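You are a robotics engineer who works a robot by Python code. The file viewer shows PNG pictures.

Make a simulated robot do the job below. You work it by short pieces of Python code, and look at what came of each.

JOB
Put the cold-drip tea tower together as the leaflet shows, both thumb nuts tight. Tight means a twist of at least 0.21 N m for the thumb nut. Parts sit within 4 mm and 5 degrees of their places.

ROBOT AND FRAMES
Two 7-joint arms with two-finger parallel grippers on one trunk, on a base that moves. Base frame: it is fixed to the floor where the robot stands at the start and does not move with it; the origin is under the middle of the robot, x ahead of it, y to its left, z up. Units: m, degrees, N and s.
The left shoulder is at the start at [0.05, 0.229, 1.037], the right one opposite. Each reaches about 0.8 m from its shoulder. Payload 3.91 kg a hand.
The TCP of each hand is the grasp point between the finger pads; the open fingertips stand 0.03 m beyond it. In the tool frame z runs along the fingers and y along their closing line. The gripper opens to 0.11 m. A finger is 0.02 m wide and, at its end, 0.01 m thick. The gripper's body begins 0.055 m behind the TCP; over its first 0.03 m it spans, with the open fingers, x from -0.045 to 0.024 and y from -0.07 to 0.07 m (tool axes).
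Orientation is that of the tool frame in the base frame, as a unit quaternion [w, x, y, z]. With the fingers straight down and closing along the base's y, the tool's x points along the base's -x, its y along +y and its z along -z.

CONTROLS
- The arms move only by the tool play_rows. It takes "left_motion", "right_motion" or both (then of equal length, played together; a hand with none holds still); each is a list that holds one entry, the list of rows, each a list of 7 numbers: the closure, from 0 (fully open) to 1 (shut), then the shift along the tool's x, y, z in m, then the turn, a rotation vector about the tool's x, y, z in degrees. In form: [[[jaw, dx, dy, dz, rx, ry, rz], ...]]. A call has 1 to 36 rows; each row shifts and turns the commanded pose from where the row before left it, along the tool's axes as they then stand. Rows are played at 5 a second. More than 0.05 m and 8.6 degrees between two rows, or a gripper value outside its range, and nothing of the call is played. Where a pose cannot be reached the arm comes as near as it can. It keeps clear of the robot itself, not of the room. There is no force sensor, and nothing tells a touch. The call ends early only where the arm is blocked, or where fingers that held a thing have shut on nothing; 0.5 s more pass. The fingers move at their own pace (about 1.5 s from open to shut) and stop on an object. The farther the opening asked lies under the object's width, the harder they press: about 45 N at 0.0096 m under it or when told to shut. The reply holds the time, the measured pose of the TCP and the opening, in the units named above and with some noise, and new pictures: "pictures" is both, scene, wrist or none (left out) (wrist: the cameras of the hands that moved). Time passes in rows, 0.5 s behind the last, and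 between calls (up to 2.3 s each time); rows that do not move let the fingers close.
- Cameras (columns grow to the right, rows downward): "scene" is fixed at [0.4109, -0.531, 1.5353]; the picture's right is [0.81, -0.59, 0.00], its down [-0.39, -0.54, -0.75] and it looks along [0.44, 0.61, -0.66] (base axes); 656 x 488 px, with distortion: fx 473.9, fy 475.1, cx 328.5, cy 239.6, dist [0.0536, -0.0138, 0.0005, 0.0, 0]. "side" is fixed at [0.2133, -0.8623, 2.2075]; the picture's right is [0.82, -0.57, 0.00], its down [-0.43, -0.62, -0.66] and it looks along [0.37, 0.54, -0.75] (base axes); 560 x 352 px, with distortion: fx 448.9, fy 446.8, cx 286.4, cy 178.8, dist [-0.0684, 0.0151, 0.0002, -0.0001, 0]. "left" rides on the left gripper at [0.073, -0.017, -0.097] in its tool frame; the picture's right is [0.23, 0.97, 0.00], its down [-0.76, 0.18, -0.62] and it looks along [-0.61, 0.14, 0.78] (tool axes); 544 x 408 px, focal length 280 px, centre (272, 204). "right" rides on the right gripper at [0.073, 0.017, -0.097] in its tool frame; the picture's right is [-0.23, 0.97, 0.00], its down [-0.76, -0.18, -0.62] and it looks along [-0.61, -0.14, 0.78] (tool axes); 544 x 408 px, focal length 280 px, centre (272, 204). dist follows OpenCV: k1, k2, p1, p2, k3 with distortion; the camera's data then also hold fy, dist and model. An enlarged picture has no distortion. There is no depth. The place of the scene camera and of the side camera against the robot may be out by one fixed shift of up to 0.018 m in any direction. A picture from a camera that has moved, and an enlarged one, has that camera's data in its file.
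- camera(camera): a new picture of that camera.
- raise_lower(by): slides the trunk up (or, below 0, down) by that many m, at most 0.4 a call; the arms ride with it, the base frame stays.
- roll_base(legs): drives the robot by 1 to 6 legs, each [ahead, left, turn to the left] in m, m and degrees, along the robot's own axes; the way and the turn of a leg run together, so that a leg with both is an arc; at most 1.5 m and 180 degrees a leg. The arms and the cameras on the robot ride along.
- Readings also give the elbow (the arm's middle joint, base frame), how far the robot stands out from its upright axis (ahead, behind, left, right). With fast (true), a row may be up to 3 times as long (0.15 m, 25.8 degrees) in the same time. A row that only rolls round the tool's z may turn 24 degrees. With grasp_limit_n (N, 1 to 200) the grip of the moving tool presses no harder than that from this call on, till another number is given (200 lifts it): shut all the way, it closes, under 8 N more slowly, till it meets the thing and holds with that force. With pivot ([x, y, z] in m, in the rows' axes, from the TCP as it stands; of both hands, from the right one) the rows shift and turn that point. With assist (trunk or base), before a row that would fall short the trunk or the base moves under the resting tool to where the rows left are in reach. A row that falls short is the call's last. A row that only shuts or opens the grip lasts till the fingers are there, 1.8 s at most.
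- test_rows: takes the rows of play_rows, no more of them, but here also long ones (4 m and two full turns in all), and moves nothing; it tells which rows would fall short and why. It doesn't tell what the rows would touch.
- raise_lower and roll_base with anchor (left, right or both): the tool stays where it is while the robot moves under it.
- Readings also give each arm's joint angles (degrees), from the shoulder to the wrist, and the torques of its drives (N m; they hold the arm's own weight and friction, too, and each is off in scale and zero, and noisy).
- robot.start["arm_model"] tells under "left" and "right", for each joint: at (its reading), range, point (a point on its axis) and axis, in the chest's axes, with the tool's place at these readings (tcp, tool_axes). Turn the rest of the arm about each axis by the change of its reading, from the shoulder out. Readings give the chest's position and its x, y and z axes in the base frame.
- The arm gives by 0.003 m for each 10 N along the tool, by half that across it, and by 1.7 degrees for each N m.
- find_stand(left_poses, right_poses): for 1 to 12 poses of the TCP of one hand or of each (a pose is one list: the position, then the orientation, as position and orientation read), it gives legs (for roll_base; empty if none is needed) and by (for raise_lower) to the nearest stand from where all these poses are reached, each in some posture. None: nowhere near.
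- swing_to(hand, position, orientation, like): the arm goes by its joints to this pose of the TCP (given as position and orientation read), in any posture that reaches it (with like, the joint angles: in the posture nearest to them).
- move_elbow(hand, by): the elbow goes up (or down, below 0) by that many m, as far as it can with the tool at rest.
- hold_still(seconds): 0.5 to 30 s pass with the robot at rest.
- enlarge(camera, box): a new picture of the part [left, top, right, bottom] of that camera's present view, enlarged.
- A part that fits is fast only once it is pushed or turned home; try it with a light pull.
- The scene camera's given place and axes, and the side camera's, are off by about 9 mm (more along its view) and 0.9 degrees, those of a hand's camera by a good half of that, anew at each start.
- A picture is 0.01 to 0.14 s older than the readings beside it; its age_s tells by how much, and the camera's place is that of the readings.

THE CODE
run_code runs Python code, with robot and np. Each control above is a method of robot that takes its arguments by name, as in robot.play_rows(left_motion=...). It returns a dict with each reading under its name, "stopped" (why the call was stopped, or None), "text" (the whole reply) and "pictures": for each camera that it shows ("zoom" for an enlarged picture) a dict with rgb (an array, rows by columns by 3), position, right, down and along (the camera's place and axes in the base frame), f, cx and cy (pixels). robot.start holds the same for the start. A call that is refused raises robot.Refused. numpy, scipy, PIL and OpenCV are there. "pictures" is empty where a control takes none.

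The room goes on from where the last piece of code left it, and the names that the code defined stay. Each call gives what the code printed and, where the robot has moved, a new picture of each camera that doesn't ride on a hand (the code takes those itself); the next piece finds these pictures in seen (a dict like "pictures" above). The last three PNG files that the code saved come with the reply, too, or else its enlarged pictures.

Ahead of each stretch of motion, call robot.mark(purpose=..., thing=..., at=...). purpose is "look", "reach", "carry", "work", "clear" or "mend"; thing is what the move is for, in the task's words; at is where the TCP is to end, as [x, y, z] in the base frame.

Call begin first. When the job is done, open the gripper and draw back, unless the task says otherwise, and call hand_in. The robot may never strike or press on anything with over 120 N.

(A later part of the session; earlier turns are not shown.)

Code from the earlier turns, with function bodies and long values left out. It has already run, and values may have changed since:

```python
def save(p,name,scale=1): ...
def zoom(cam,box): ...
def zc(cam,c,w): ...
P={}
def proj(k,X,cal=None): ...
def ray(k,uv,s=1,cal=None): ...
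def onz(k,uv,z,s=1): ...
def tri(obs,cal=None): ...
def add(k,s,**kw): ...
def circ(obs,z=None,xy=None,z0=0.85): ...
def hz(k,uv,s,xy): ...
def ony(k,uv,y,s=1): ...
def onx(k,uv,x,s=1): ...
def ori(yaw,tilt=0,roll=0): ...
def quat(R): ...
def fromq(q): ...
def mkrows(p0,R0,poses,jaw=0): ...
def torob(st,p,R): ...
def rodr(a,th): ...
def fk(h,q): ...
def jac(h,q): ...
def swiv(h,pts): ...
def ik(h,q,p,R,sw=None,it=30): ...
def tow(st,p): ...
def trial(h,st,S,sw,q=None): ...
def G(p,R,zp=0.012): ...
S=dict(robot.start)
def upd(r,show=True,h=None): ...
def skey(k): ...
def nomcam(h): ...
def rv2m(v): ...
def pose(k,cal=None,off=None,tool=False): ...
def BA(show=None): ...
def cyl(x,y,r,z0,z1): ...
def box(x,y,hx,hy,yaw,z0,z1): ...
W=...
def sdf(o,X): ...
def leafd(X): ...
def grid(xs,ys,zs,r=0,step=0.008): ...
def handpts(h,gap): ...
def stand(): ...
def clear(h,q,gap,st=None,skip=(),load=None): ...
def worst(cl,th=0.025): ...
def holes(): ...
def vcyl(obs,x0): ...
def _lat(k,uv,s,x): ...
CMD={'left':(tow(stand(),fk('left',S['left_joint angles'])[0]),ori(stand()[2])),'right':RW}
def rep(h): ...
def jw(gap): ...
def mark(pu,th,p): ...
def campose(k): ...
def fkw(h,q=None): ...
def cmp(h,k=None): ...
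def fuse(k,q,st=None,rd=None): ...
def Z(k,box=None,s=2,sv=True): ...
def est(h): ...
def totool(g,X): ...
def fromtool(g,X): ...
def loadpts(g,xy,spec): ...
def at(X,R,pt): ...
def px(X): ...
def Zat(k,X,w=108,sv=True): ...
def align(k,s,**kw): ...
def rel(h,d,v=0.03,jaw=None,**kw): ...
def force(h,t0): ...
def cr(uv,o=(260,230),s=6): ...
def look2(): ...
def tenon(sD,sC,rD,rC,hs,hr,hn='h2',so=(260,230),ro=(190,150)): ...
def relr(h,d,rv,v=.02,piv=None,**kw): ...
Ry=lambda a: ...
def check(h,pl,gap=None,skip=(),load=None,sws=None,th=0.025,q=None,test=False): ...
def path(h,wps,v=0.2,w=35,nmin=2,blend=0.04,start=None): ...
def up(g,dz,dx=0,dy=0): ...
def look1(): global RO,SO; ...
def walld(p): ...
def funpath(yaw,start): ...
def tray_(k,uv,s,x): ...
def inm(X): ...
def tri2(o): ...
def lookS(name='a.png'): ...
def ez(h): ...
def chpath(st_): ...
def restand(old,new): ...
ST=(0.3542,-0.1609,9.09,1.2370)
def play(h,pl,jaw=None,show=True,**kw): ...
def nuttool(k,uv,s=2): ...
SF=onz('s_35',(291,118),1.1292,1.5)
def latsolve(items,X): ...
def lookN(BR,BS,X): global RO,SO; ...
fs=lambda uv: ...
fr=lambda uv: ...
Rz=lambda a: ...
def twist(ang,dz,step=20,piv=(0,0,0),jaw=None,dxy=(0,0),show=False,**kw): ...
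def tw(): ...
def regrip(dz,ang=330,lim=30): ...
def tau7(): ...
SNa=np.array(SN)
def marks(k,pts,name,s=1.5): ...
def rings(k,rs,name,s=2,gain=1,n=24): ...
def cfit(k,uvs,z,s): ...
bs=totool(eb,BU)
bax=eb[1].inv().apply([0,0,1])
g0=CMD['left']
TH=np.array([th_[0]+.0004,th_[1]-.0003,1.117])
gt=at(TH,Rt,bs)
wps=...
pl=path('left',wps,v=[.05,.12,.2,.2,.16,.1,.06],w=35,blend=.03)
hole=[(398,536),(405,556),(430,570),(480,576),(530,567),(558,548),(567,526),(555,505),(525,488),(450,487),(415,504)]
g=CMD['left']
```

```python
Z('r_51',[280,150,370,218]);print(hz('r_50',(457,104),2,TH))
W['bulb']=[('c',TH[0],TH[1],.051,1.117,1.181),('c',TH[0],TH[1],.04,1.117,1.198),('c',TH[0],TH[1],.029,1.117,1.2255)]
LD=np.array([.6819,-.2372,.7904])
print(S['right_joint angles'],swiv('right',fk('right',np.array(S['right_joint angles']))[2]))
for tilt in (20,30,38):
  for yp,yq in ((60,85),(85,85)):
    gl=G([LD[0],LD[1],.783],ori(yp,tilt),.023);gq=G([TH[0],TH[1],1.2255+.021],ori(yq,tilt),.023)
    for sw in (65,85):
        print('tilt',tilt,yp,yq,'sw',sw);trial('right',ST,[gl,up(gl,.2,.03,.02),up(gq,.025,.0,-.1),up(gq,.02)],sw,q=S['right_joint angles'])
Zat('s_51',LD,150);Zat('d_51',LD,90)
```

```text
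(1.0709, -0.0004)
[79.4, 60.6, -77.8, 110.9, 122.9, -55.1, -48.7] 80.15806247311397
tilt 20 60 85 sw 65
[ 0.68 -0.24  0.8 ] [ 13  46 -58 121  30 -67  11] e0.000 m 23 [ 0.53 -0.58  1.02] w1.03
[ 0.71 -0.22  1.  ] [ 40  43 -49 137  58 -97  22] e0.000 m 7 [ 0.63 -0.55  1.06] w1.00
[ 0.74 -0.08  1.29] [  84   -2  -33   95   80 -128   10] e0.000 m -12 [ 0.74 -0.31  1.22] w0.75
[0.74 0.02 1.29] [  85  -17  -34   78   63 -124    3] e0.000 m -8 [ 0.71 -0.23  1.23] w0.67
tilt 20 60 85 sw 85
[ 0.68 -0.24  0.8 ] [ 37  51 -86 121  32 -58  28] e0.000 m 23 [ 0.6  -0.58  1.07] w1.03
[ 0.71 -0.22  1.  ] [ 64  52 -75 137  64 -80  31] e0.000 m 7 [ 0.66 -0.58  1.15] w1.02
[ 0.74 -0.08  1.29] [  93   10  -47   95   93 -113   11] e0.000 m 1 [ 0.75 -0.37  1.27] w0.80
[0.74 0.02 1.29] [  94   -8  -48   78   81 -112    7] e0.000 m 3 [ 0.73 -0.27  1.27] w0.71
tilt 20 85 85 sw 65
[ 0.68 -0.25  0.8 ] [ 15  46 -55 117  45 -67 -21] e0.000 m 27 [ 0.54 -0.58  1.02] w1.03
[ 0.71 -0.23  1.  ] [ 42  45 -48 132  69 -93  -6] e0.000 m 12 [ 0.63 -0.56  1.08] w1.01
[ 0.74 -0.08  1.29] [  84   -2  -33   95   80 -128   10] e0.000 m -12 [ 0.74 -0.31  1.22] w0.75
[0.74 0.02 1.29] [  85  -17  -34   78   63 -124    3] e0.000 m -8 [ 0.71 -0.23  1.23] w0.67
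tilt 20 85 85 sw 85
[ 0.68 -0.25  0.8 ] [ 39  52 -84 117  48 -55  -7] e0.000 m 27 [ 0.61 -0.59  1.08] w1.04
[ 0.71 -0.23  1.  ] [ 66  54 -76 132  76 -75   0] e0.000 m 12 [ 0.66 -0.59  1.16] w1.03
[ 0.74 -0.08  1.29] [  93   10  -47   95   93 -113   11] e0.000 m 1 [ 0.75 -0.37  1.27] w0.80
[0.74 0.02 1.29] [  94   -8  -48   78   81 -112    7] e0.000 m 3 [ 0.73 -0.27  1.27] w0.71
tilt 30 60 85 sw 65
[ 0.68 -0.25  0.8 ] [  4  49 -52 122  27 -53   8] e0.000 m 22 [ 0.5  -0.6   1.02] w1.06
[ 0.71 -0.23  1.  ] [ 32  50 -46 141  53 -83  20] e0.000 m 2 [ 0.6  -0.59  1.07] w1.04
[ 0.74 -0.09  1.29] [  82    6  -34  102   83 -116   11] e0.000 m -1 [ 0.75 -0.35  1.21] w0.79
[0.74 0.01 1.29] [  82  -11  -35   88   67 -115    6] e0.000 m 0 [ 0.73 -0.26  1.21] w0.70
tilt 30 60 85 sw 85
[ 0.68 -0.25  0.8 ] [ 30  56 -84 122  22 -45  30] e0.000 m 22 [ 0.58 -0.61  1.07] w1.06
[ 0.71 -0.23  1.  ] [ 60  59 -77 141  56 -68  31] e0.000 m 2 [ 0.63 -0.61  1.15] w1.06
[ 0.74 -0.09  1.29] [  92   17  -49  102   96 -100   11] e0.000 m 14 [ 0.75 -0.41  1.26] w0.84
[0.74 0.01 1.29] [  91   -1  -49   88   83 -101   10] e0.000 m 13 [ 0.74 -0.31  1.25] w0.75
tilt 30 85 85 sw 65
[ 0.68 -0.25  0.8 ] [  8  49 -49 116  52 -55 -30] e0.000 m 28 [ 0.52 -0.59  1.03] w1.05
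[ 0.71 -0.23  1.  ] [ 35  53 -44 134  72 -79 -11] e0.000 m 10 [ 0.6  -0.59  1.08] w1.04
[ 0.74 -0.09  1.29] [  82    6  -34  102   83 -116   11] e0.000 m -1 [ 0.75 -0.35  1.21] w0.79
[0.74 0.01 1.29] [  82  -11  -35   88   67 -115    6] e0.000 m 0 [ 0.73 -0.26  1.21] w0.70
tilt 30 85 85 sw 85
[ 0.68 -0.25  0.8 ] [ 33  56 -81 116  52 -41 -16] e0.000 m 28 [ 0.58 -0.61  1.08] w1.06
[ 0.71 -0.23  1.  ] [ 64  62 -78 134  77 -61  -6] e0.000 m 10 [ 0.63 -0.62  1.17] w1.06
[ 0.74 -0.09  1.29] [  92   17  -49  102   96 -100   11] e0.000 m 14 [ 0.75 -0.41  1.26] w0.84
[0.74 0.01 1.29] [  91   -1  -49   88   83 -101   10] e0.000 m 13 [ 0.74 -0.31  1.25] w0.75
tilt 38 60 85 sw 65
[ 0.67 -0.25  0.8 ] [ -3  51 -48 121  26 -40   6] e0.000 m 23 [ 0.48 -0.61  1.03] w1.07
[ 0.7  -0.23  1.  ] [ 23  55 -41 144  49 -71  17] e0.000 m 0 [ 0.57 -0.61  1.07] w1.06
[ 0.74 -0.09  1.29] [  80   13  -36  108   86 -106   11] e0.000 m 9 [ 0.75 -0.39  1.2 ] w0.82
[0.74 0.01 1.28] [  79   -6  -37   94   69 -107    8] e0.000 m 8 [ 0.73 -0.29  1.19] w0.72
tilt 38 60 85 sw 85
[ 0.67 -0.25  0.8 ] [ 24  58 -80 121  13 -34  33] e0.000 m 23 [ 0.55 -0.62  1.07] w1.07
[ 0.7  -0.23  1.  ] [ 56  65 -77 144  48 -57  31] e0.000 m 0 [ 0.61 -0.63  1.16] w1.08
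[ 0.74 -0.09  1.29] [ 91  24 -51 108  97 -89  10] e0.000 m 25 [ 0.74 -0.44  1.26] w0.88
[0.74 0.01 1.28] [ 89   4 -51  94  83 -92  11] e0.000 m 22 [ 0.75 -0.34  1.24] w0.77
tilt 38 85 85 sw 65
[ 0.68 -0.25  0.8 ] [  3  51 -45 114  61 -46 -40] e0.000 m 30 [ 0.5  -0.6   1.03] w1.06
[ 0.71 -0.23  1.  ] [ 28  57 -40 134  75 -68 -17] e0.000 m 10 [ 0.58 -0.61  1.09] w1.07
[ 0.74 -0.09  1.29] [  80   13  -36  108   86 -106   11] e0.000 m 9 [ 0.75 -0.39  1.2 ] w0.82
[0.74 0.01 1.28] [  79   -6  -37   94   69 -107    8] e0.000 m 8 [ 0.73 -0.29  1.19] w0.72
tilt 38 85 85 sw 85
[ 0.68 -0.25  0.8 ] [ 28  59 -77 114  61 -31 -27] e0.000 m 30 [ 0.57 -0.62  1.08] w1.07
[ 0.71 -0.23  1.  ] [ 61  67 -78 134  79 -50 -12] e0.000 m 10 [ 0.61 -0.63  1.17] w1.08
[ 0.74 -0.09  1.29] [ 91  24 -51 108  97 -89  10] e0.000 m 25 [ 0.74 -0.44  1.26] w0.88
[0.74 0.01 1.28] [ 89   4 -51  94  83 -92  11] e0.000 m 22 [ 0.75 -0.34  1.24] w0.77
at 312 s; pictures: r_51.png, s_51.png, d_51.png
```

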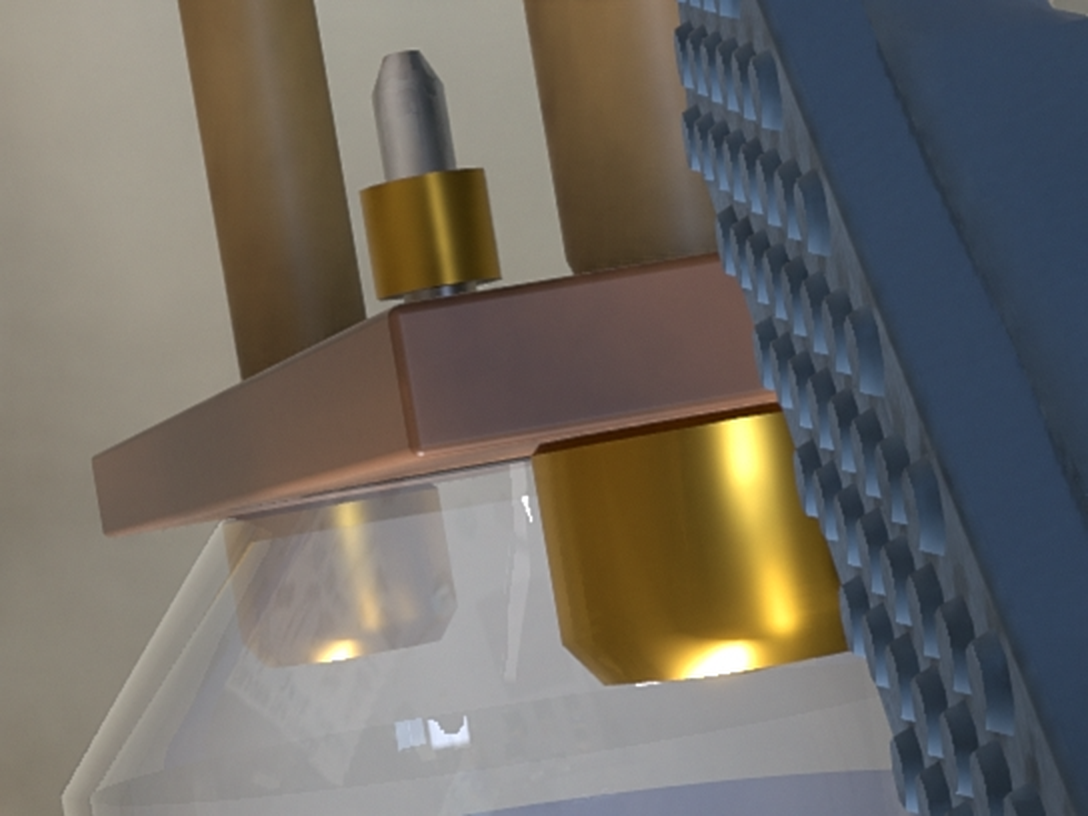

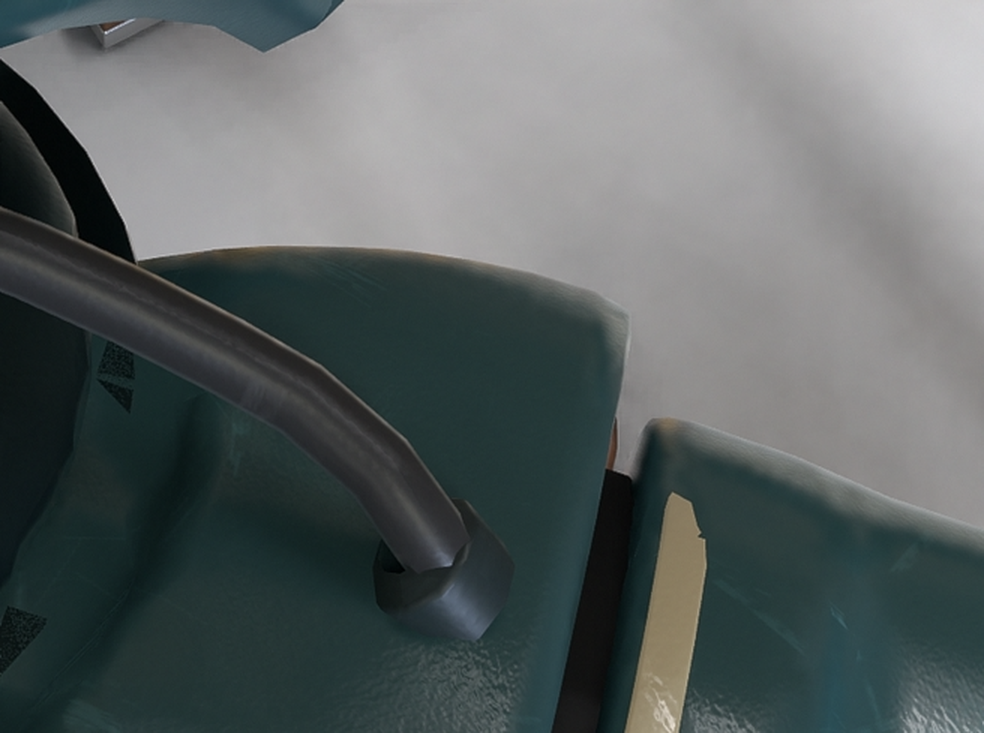

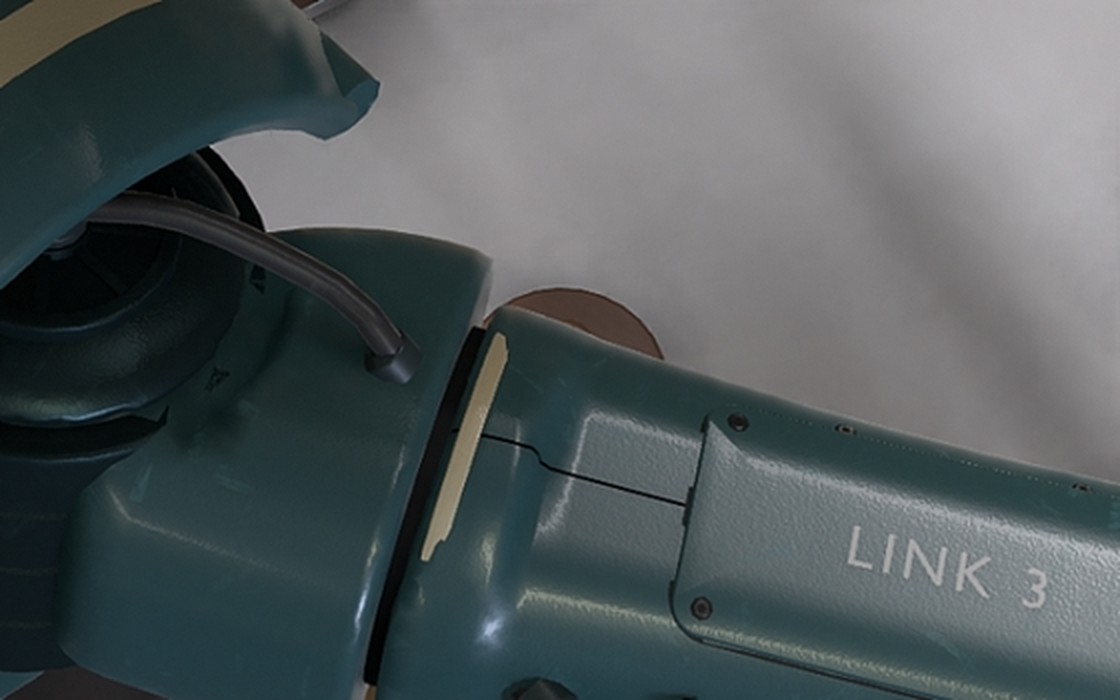

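```python
g=CMD['left']
for p,R in [((.67,.15,1.27),ori(-55,35)),((.70,.17,1.26),ori(-62,35)),((.69,.16,1.26),ori(-58,30))]:
    pl=path('left',[(g[0]-g[1].apply([0,0,.035]),g[1]),(np.array(p),R)],v=[.08,.15],blend=.02)
    q=check('left',pl,gap=.085,test=True,th=.045);E=tow(ST,fk('left',q)[2][3]);print(E,walld(E))
gl=G([LD[0],LD[1],.7835],ori(85,35),.023)
prl=(gl[0]+[0,0,.022]-gl[1].apply([0,0,.015]),gl[1])
plr=path('right',[(np.array([.715,-.25,.92]),ori(88,38)),prl],v=[.2,.13],blend=.03)
check('right',plr,gap=.05,test=True,th=.06);check('right',plr+[gl],gap=.05,sws=[60,80],th=.06)
```

```text
sw 49 n 9 margin (20, 4, 0) err 0.000 [114.  79. -78. 118. 124. -85. -16.] {'fing-bulb': (10, 0), 'fore-wall': (33, 8)}
every row is in reach
[0.3899 0.3808 1.2739] 0.09770969410118875
sw 54 n 9 margin (20, 4, 0) err 0.000 [111.  76. -79. 109. 125. -87. -29.] {'fing-bulb': (11, 0), 'fore-wall': (33, 8)}
every row is in reach
[0.4084 0.3788 1.2744] 0.09767801131321406
sw 55 n 9 margin (20, 4, 0) err 0.000 [113.  74. -80. 113. 122. -89. -20.] {'fing-bulb': (10, 0), 'fore-wall': (34, 8)}
every row is in reach
[0.4133 0.3772 1.2814] 0.09876738724537541
sw 97 n 12 margin (19, 4, 6) err 0.000 [  53.   63. -102.  121.   56.  -29.  -11.] {'fing-lid': (23, 11), 'fing-table': (48, 11), 'cam-tray': (57, 11)}
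every row is in reach
sw 60 n 13 margin (19, 4, 6) err 0.000 [  1.  47. -41. 115.  56. -53. -39.] {'fing-lid': (3, 12), 'fing-table': (14, 12), 'cam-tray': (25, 12)}
sw 80 n 13 margin (19, 4, 6) err 0.000 [ 23.  57. -70. 115.  57. -38. -26.] {'fing-lid': (3, 12), 'fing-table': (14, 12), 'cam-tray': (25, 12)}
at 312 s; pictures: scene, side
```

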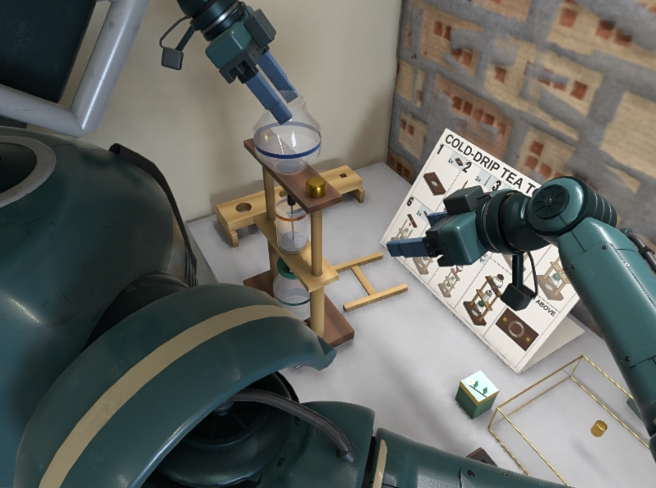

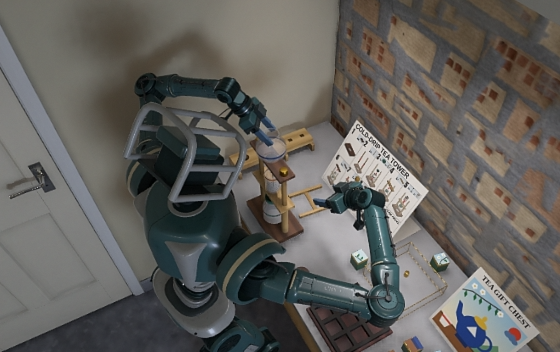

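```python
gend=(np.array([.69,.165,1.268]),ori(-58,30))
mark('clear','bulb (blue band)',gend[0])
g=CMD['left']
pl=[g]+path('left',[(g[0]-g[1].apply([0,0,.042]),g[1]),gend],v=[.08,.15],blend=.02)
play('left',pl,jw(.08))
Z('s_52',[215,85,365,197]);Z('r_52',[250,140,400,252],sv=False);Z('l_52')
mark('reach','lid',gl[0])
play('right',plr,jw(.046));cmp('right')
Z('r_53')
```

```text
left t 315.4 pos [0.6916 0.1661 1.2661] err mm [ 1.6  1.1 -1.9] deg [0.02 0.17 0.  ] gap 0.08 
  q [113.5, 73.9, -79.0, 111.2, 121.9, -90.7, -20.9] sw 53 tau [6.9, -3.87, 5.27, -0.63, -0.22, 0.5, -0.22] elbow [0.4139, 0.3768, 1.2846] chest z 1.2386
right t 318.2 pos [ 0.6792 -0.2591  0.8334] err mm [-0.8 -0.2 -3.2] deg [0.62 0.17 0.05] gap 0.0458 
  q [50.5, 62.5, -99.0, 120.0, 57.3, -28.8, -13.1] sw 95 tau [6.28, 3.55, 4.1, 3.57, 0.02, 0.49, 0.04] elbow [0.6011, -0.6194, 1.1312] chest z 1.2383
read [-0.8 -0.2 -3.2] [0.62 0.17 0.05]
fk [ 0.2  1.5 -2.8] [0.59 0.15 0.02]
at 318 s; pictures: scene, side, s_52.png, l_52.png, r_53.png
```

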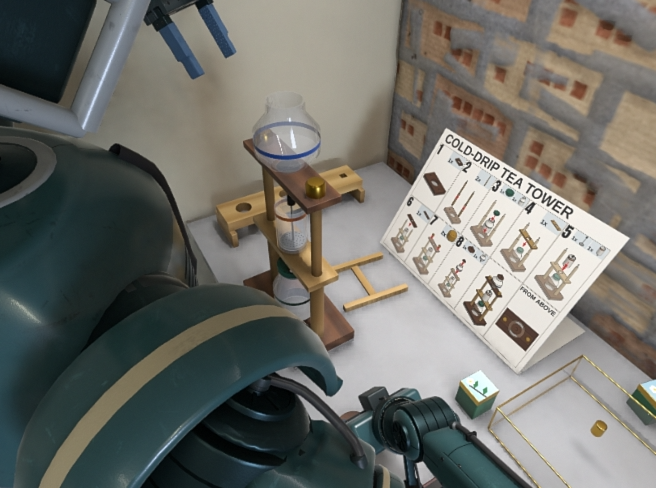

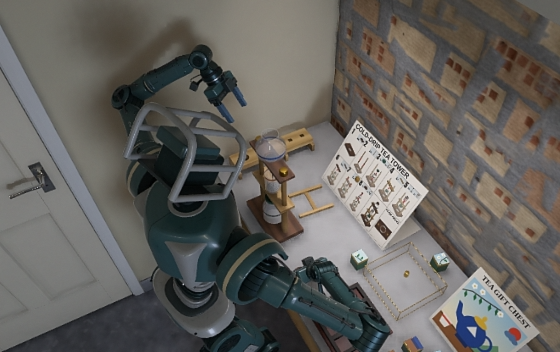

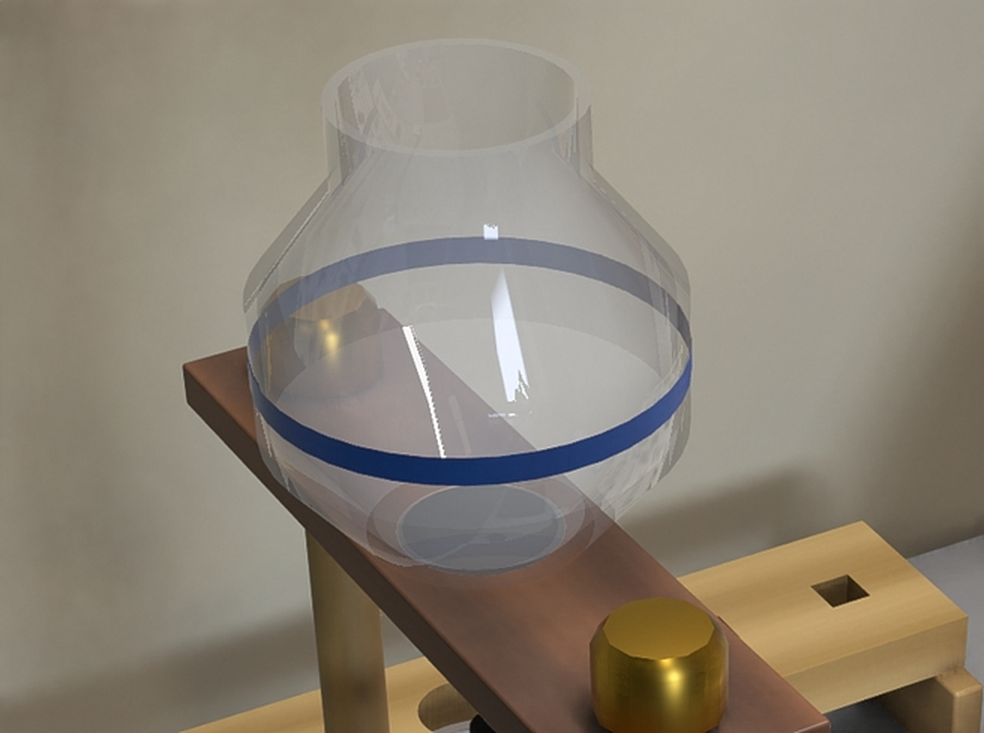

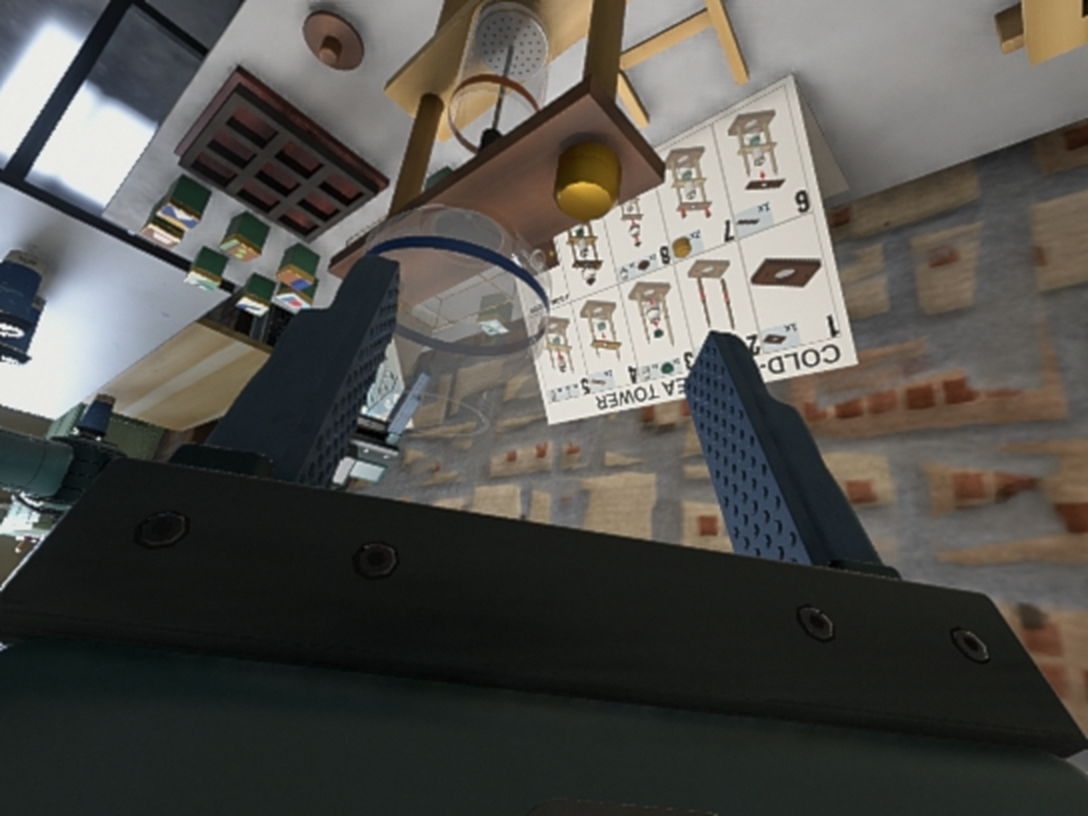

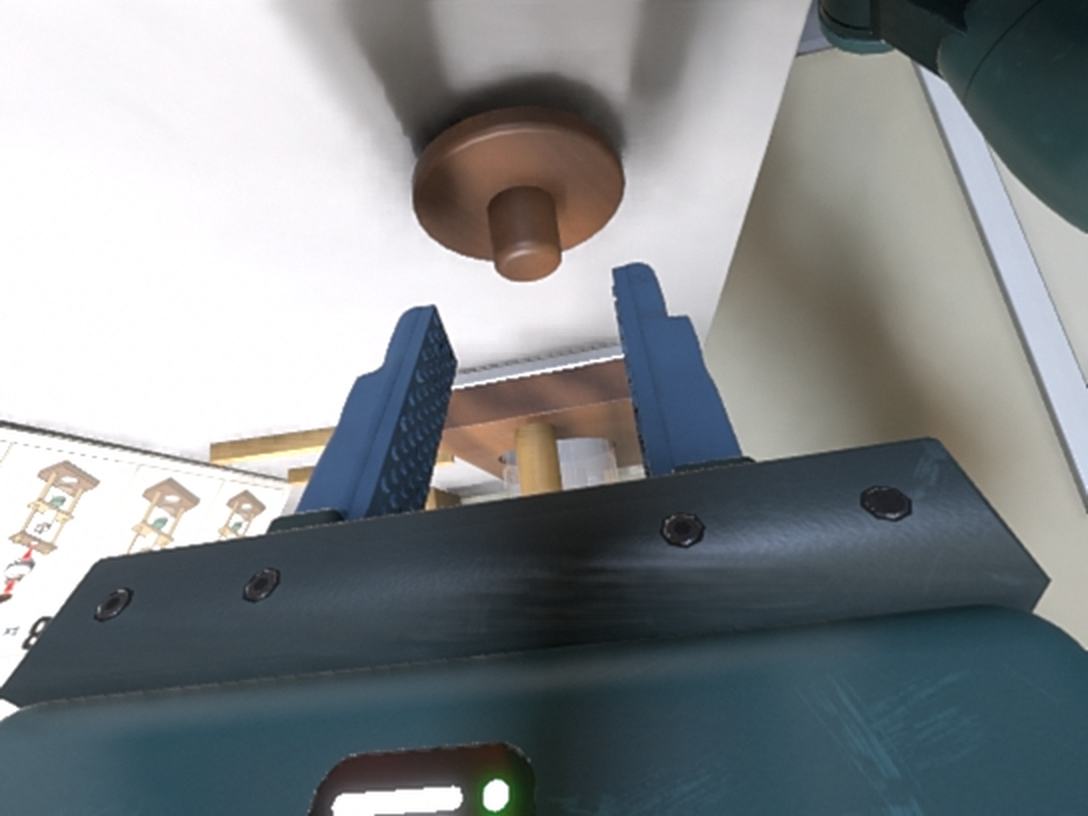

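```python
Z('r_54',[190,42,330,147],sv=False);Zat('l_54',LD,90,sv=False)
md=[(LD,.7904,.01),(LD,.769,.031)]
rings('r_54',md,'a.png');rings('l_54',md,'b.png')
rimS=[(321,104),(330,78),(370,51),(420,40),(460,38),(520,44),(570,66),(589,98),(575,124),(530,147),(460,156),(400,152),(345,133)]
print(cfit('s_52',rimS,1.2251,1.5),TH)
```

```text
(array([0.7397, 0.0252, 0.0289]), 0.44) [0.74   0.0249 1.117 ]
at 318 s; pictures: a.png, b.png
```

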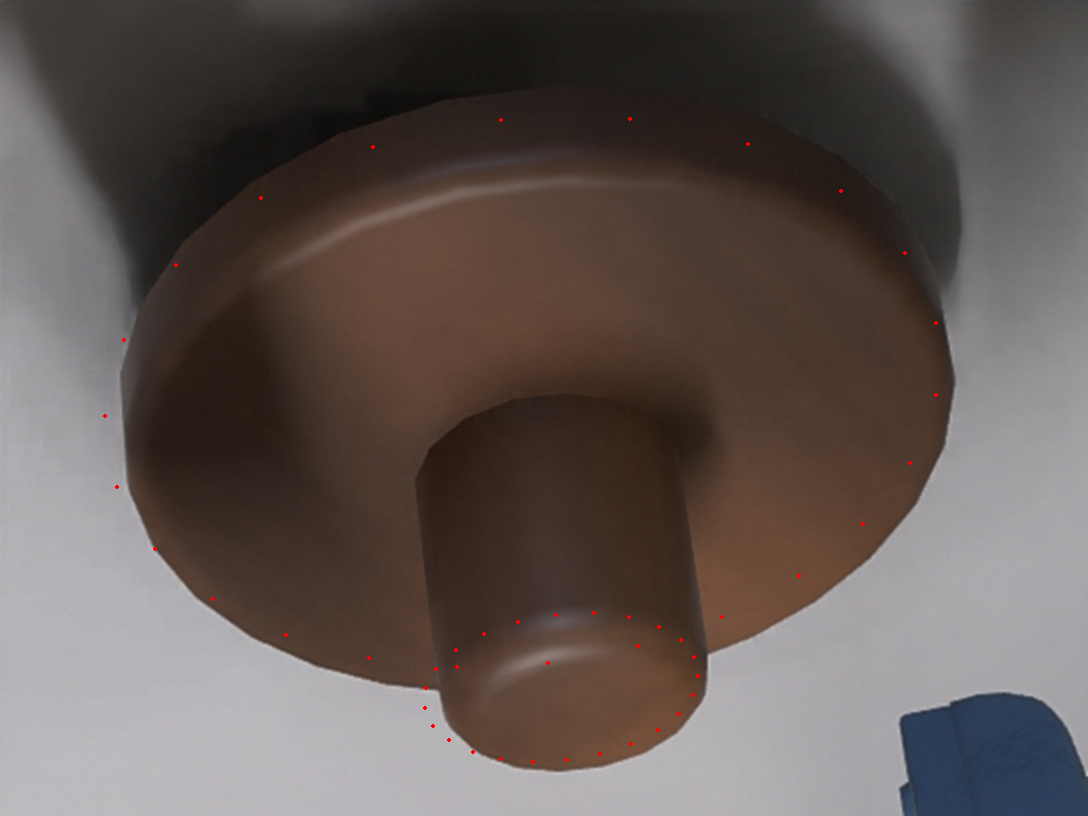

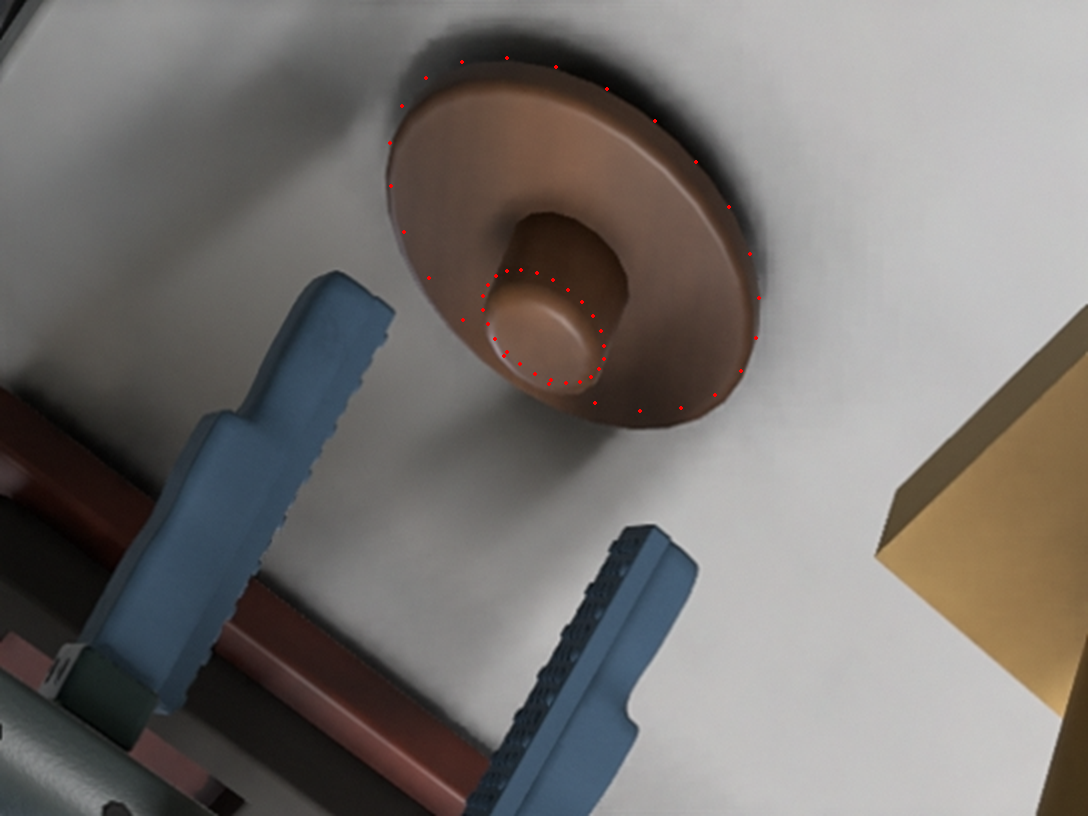

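```python
kbR=[(417,480),(430,450),(465,418),(515,398),(570,394),(625,402),(665,422),(683,460)];kbL=[(515,228),(530,214),(553,212),(580,222),(605,243),(622,268),(629,297)]
dR=[(128,487),(153,550),(195,597),(250,637),(318,666),(400,686),(755,635),(815,602),(870,558),(917,503),(945,445)]
dL=[(387,200),(398,250),(425,303),(465,352),(515,390),(565,415),(615,428),(665,428),(710,413)]
bR=[(135,310),(185,240),(255,178),(340,132),(450,99),(565,85),(670,92),(765,118),(845,158),(905,213)]
for z in (.766,.769,.771,.773,.775): print(z,cfit('r_54',kbR,z,2)[0],cfit('l_54',kbL,z,2)[0],cfit('r_54',dR,z,2)[0],cfit('l_54',dL,z,2)[0],cfit('r_54',bR,z,2)[0])
for z in (.790,.792,.794): print(z,onz('r_54',(573,705),z,2),onz('l_54',(544,346),z,2))
cmp('right','r_54');print(P['r_54']['tcp'][0]-CMD['right'][0])
```

```text
0.766 [ 0.6829 -0.2277  0.0107] [ 0.6834 -0.2456  0.01  ] [ 0.6828 -0.2291  0.0324] [ 0.6833 -0.2459  0.0304] [ 0.6812 -0.2359  0.0313]
0.769 [ 0.6819 -0.2318  0.0104] [ 0.6831 -0.2429  0.01  ] [ 0.6818 -0.2331  0.0315] [ 0.6829 -0.2431  0.0302] [ 0.6804 -0.2397  0.0304]
0.771 [ 0.6813 -0.2345  0.0102] [ 0.6828 -0.241   0.0099] [ 0.6812 -0.2358  0.0309] [ 0.6827 -0.2413  0.0301] [ 0.6798 -0.2423  0.0298]
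0.773 [ 0.6807 -0.2372  0.01  ] [ 0.6826 -0.2392  0.0099] [ 0.6806 -0.2385  0.0303] [ 0.6824 -0.2395  0.03  ] [ 0.6792 -0.2449  0.0293]
0.775 [ 0.6801 -0.2399  0.0098] [ 0.6823 -0.2374  0.0099] [ 0.68   -0.2411  0.0297] [ 0.6822 -0.2377  0.0299] [ 0.6786 -0.2474  0.0287]
0.79 [ 0.6818 -0.2344  0.79  ] [ 0.6834 -0.2409  0.79  ]
0.792 [ 0.6811 -0.2377  0.792 ] [ 0.6831 -0.239   0.792 ]
0.794 [ 0.6803 -0.2411  0.794 ] [ 0.6829 -0.2371  0.794 ]
read [-0.8 -0.2 -3.2] [0.62 0.17 0.05]
fk [ 0.2  1.5 -2.8] [0.59 0.15 0.02]
cam [ 0.2  1.3 -3. ] [0.56 0.17 0.01]
[ 0.0002  0.0013 -0.003 ]
at 318 s; pictures: none, as the robot has not moved
```

```python
LB=np.array([.6805,-.2385,.768])
gl=G([LB[0]-.0002,LB[1]-.001,.7905],ori(85,35),.023)
pl=path('right',[gl],v=.06)
play('right',pl+[gl],[jw(.038)]*len(pl)+[1.0],grasp_limit_n=22)
Z('r_55',[170,80,350,215]);el=P['r_55']['tcp'];cmp('right','r_55')
rings('r_55',[(LB,.768,.0307),(LB,.7738,.0302),(LB,.7925,.01)],'a.png')
```

```text
right t 320.8 pos [ 0.6808 -0.2508  0.8084] err mm [ 1.6  1.8 -0.9] deg [ 0.09 -0.16  0.11] gap 0.018 
  q [47.5, 59.1, -98.9, 115.7, 53.8, -27.2, -11.9] sw 96 tau [6.78, 2.96, 3.94, 3.2, 0.03, 0.55, -0.07] elbow [0.6077, -0.6118, 1.1164] chest z 1.2383
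read [ 1.6  1.8 -0.9] [ 0.09 -0.16  0.11]
fk [ 1.1  1.1 -1.6] [ 0.21 -0.23  0.14]
cam [ 1.3  1.1 -1.5] [ 0.17 -0.21  0.12]
at 321 s; pictures: scene, side, r_55.png, a.png
```

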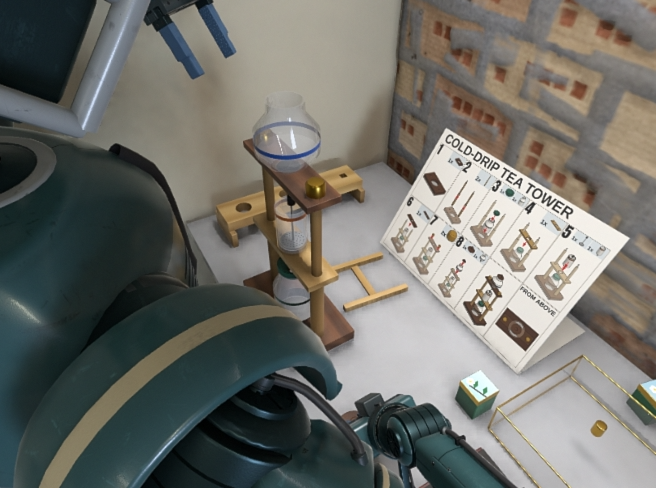

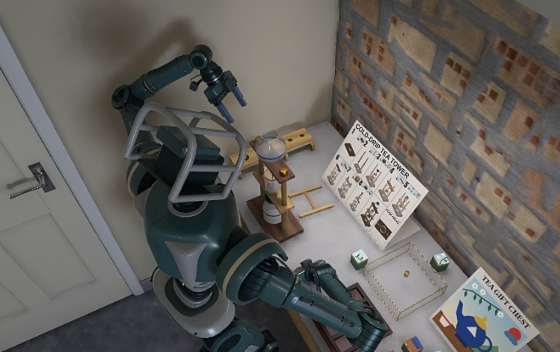

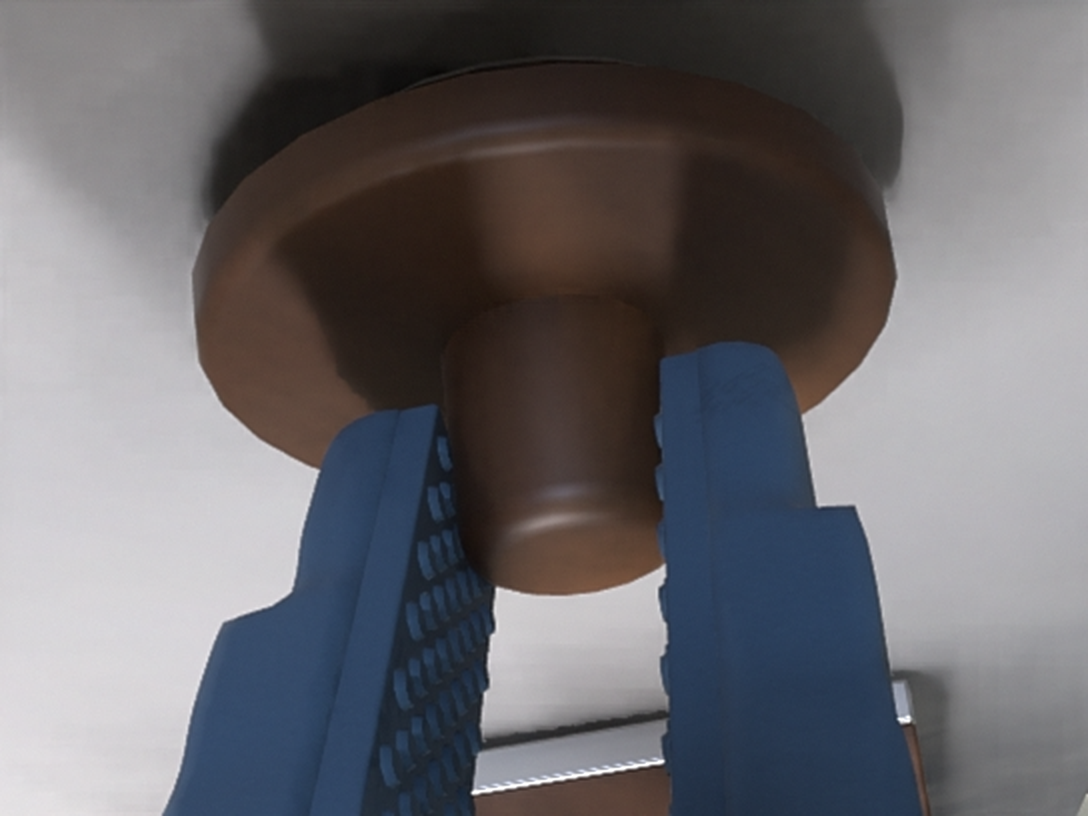

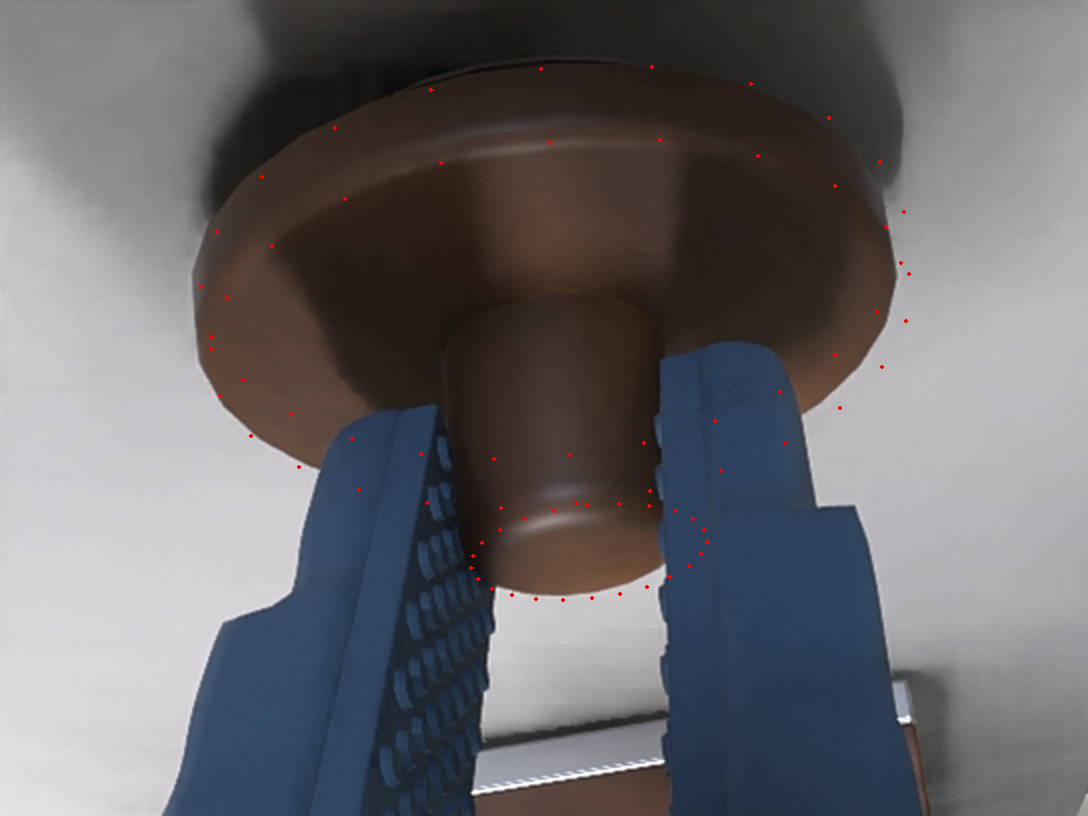

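```python
LB=np.array([.6815,-.2388,.7678]);ls=totool(el,LB);lax=el[1].inv().apply([0,0,1]);print(ls)
NK=np.array([.7397,.0252,1.2251]);W.pop('lid')
ldl=np.array([list(totool(el,LB+[.025*np.cos(t),.025*np.sin(t),-.003]))+[.007] for t in np.linspace(0,2*np.pi,12,endpoint=False)])
g0=CMD['right'];gq=at(NK,ori(83,35),ls)
wps=[up(g0,.03),at([.725,-.175,1.05],ori(85,35),ls),at([.737,-.125,1.25],ori(85,35),ls),up(gq,.027,0,-.02),up(gq,.024),up(gq,.015)]
pl=path('right',wps,v=[.1,.2,.2,.18,.1,.05],blend=.025)
check('right',pl,load=ldl,test=True,th=.06)
for p in pl[-9:]: print(np.round(fromtool(p,ls)-NK,3))
```

```text
[0.0126 0.0001 0.04  ]
sw 115 n 22 margin (10, 4, 7) err 0.000 [108.  12. -74.  93. 102. -74.  12.] {'load-bulb': (4, 21), 'load-table': (5, 0), 'fing-bulb': (24, 21), 'fing-table': (25, 0), 'cam-tray': (35, 0), 'load-top': (42, 11), 'load-n2': (47, 11), 'load-post1': (54, 11)}
every row is in reach
[-0.005 -0.16  -0.012]
[-0.003 -0.146  0.018]
[-0.002 -0.116  0.025]
[-0.001 -0.081  0.026]
[-0.001 -0.046  0.027]
[-0.    -0.017  0.026]
[ 0.    -0.002  0.022]
[ 0.    -0.     0.017]
[ 0.    -0.     0.015]
at 321 s; pictures: scene, side
```

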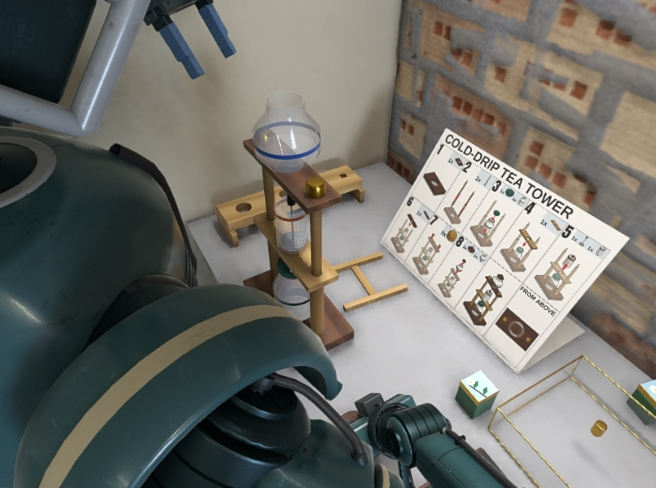

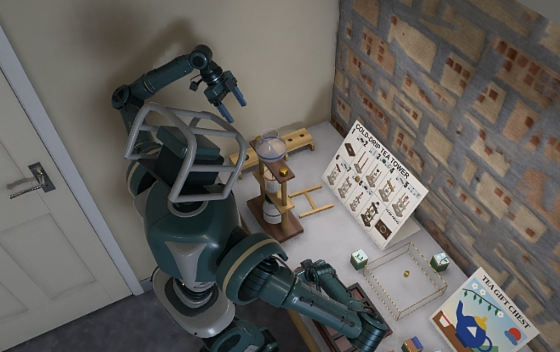

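```python
mark('carry','lid',gq[0])
play('right',pl);cmp('right');t0=np.array(S['right_joint torques'])
Z('r_56',[160,30,380,195],sv=False);e=P['r_56']['tcp'];X=fromtool(e,ls);print('seat-neck',np.round((X-NK)*1000,1),e[1].apply(lax))
Z('s_56',[230,55,340,137],sv=False);Zat('l_56',NK+[0,0,.008],110,sv=False)
md=[(NK,NK[2],.029),(X,X[2],.0307)]
rings('r_56',md,'a.png',gain=1.3);rings('s_56',md,'b.png',s=1.5,gain=1.5);rings('l_56',md,'c.png',gain=1.5)
```

```text
right t 325.5 pos [0.7387 0.0118 1.2805] err mm [ 0.4 -0.9  0.4] deg [ 0.02 -0.11  0.08] gap 0.018 
  q [108.6, 12.4, -74.9, 93.1, 102.7, -73.0, 12.1] sw 116 tau [11.67, 1.32, 6.32, -2.32, -0.07, 0.59, -0.08] elbow [0.7322, -0.3774, 1.3414] chest z 1.2389
read [ 0.4 -0.9  0.4] [ 0.02 -0.11  0.08]
fk [ 0.6 -0.  -0.8] [-0.04 -0.15  0.14]
seat-neck [ 0.8 -0.2 14.6] [0.0018 0.0037 1.    ]
at 326 s; pictures: scene, side, a.png, b.png, c.png
```

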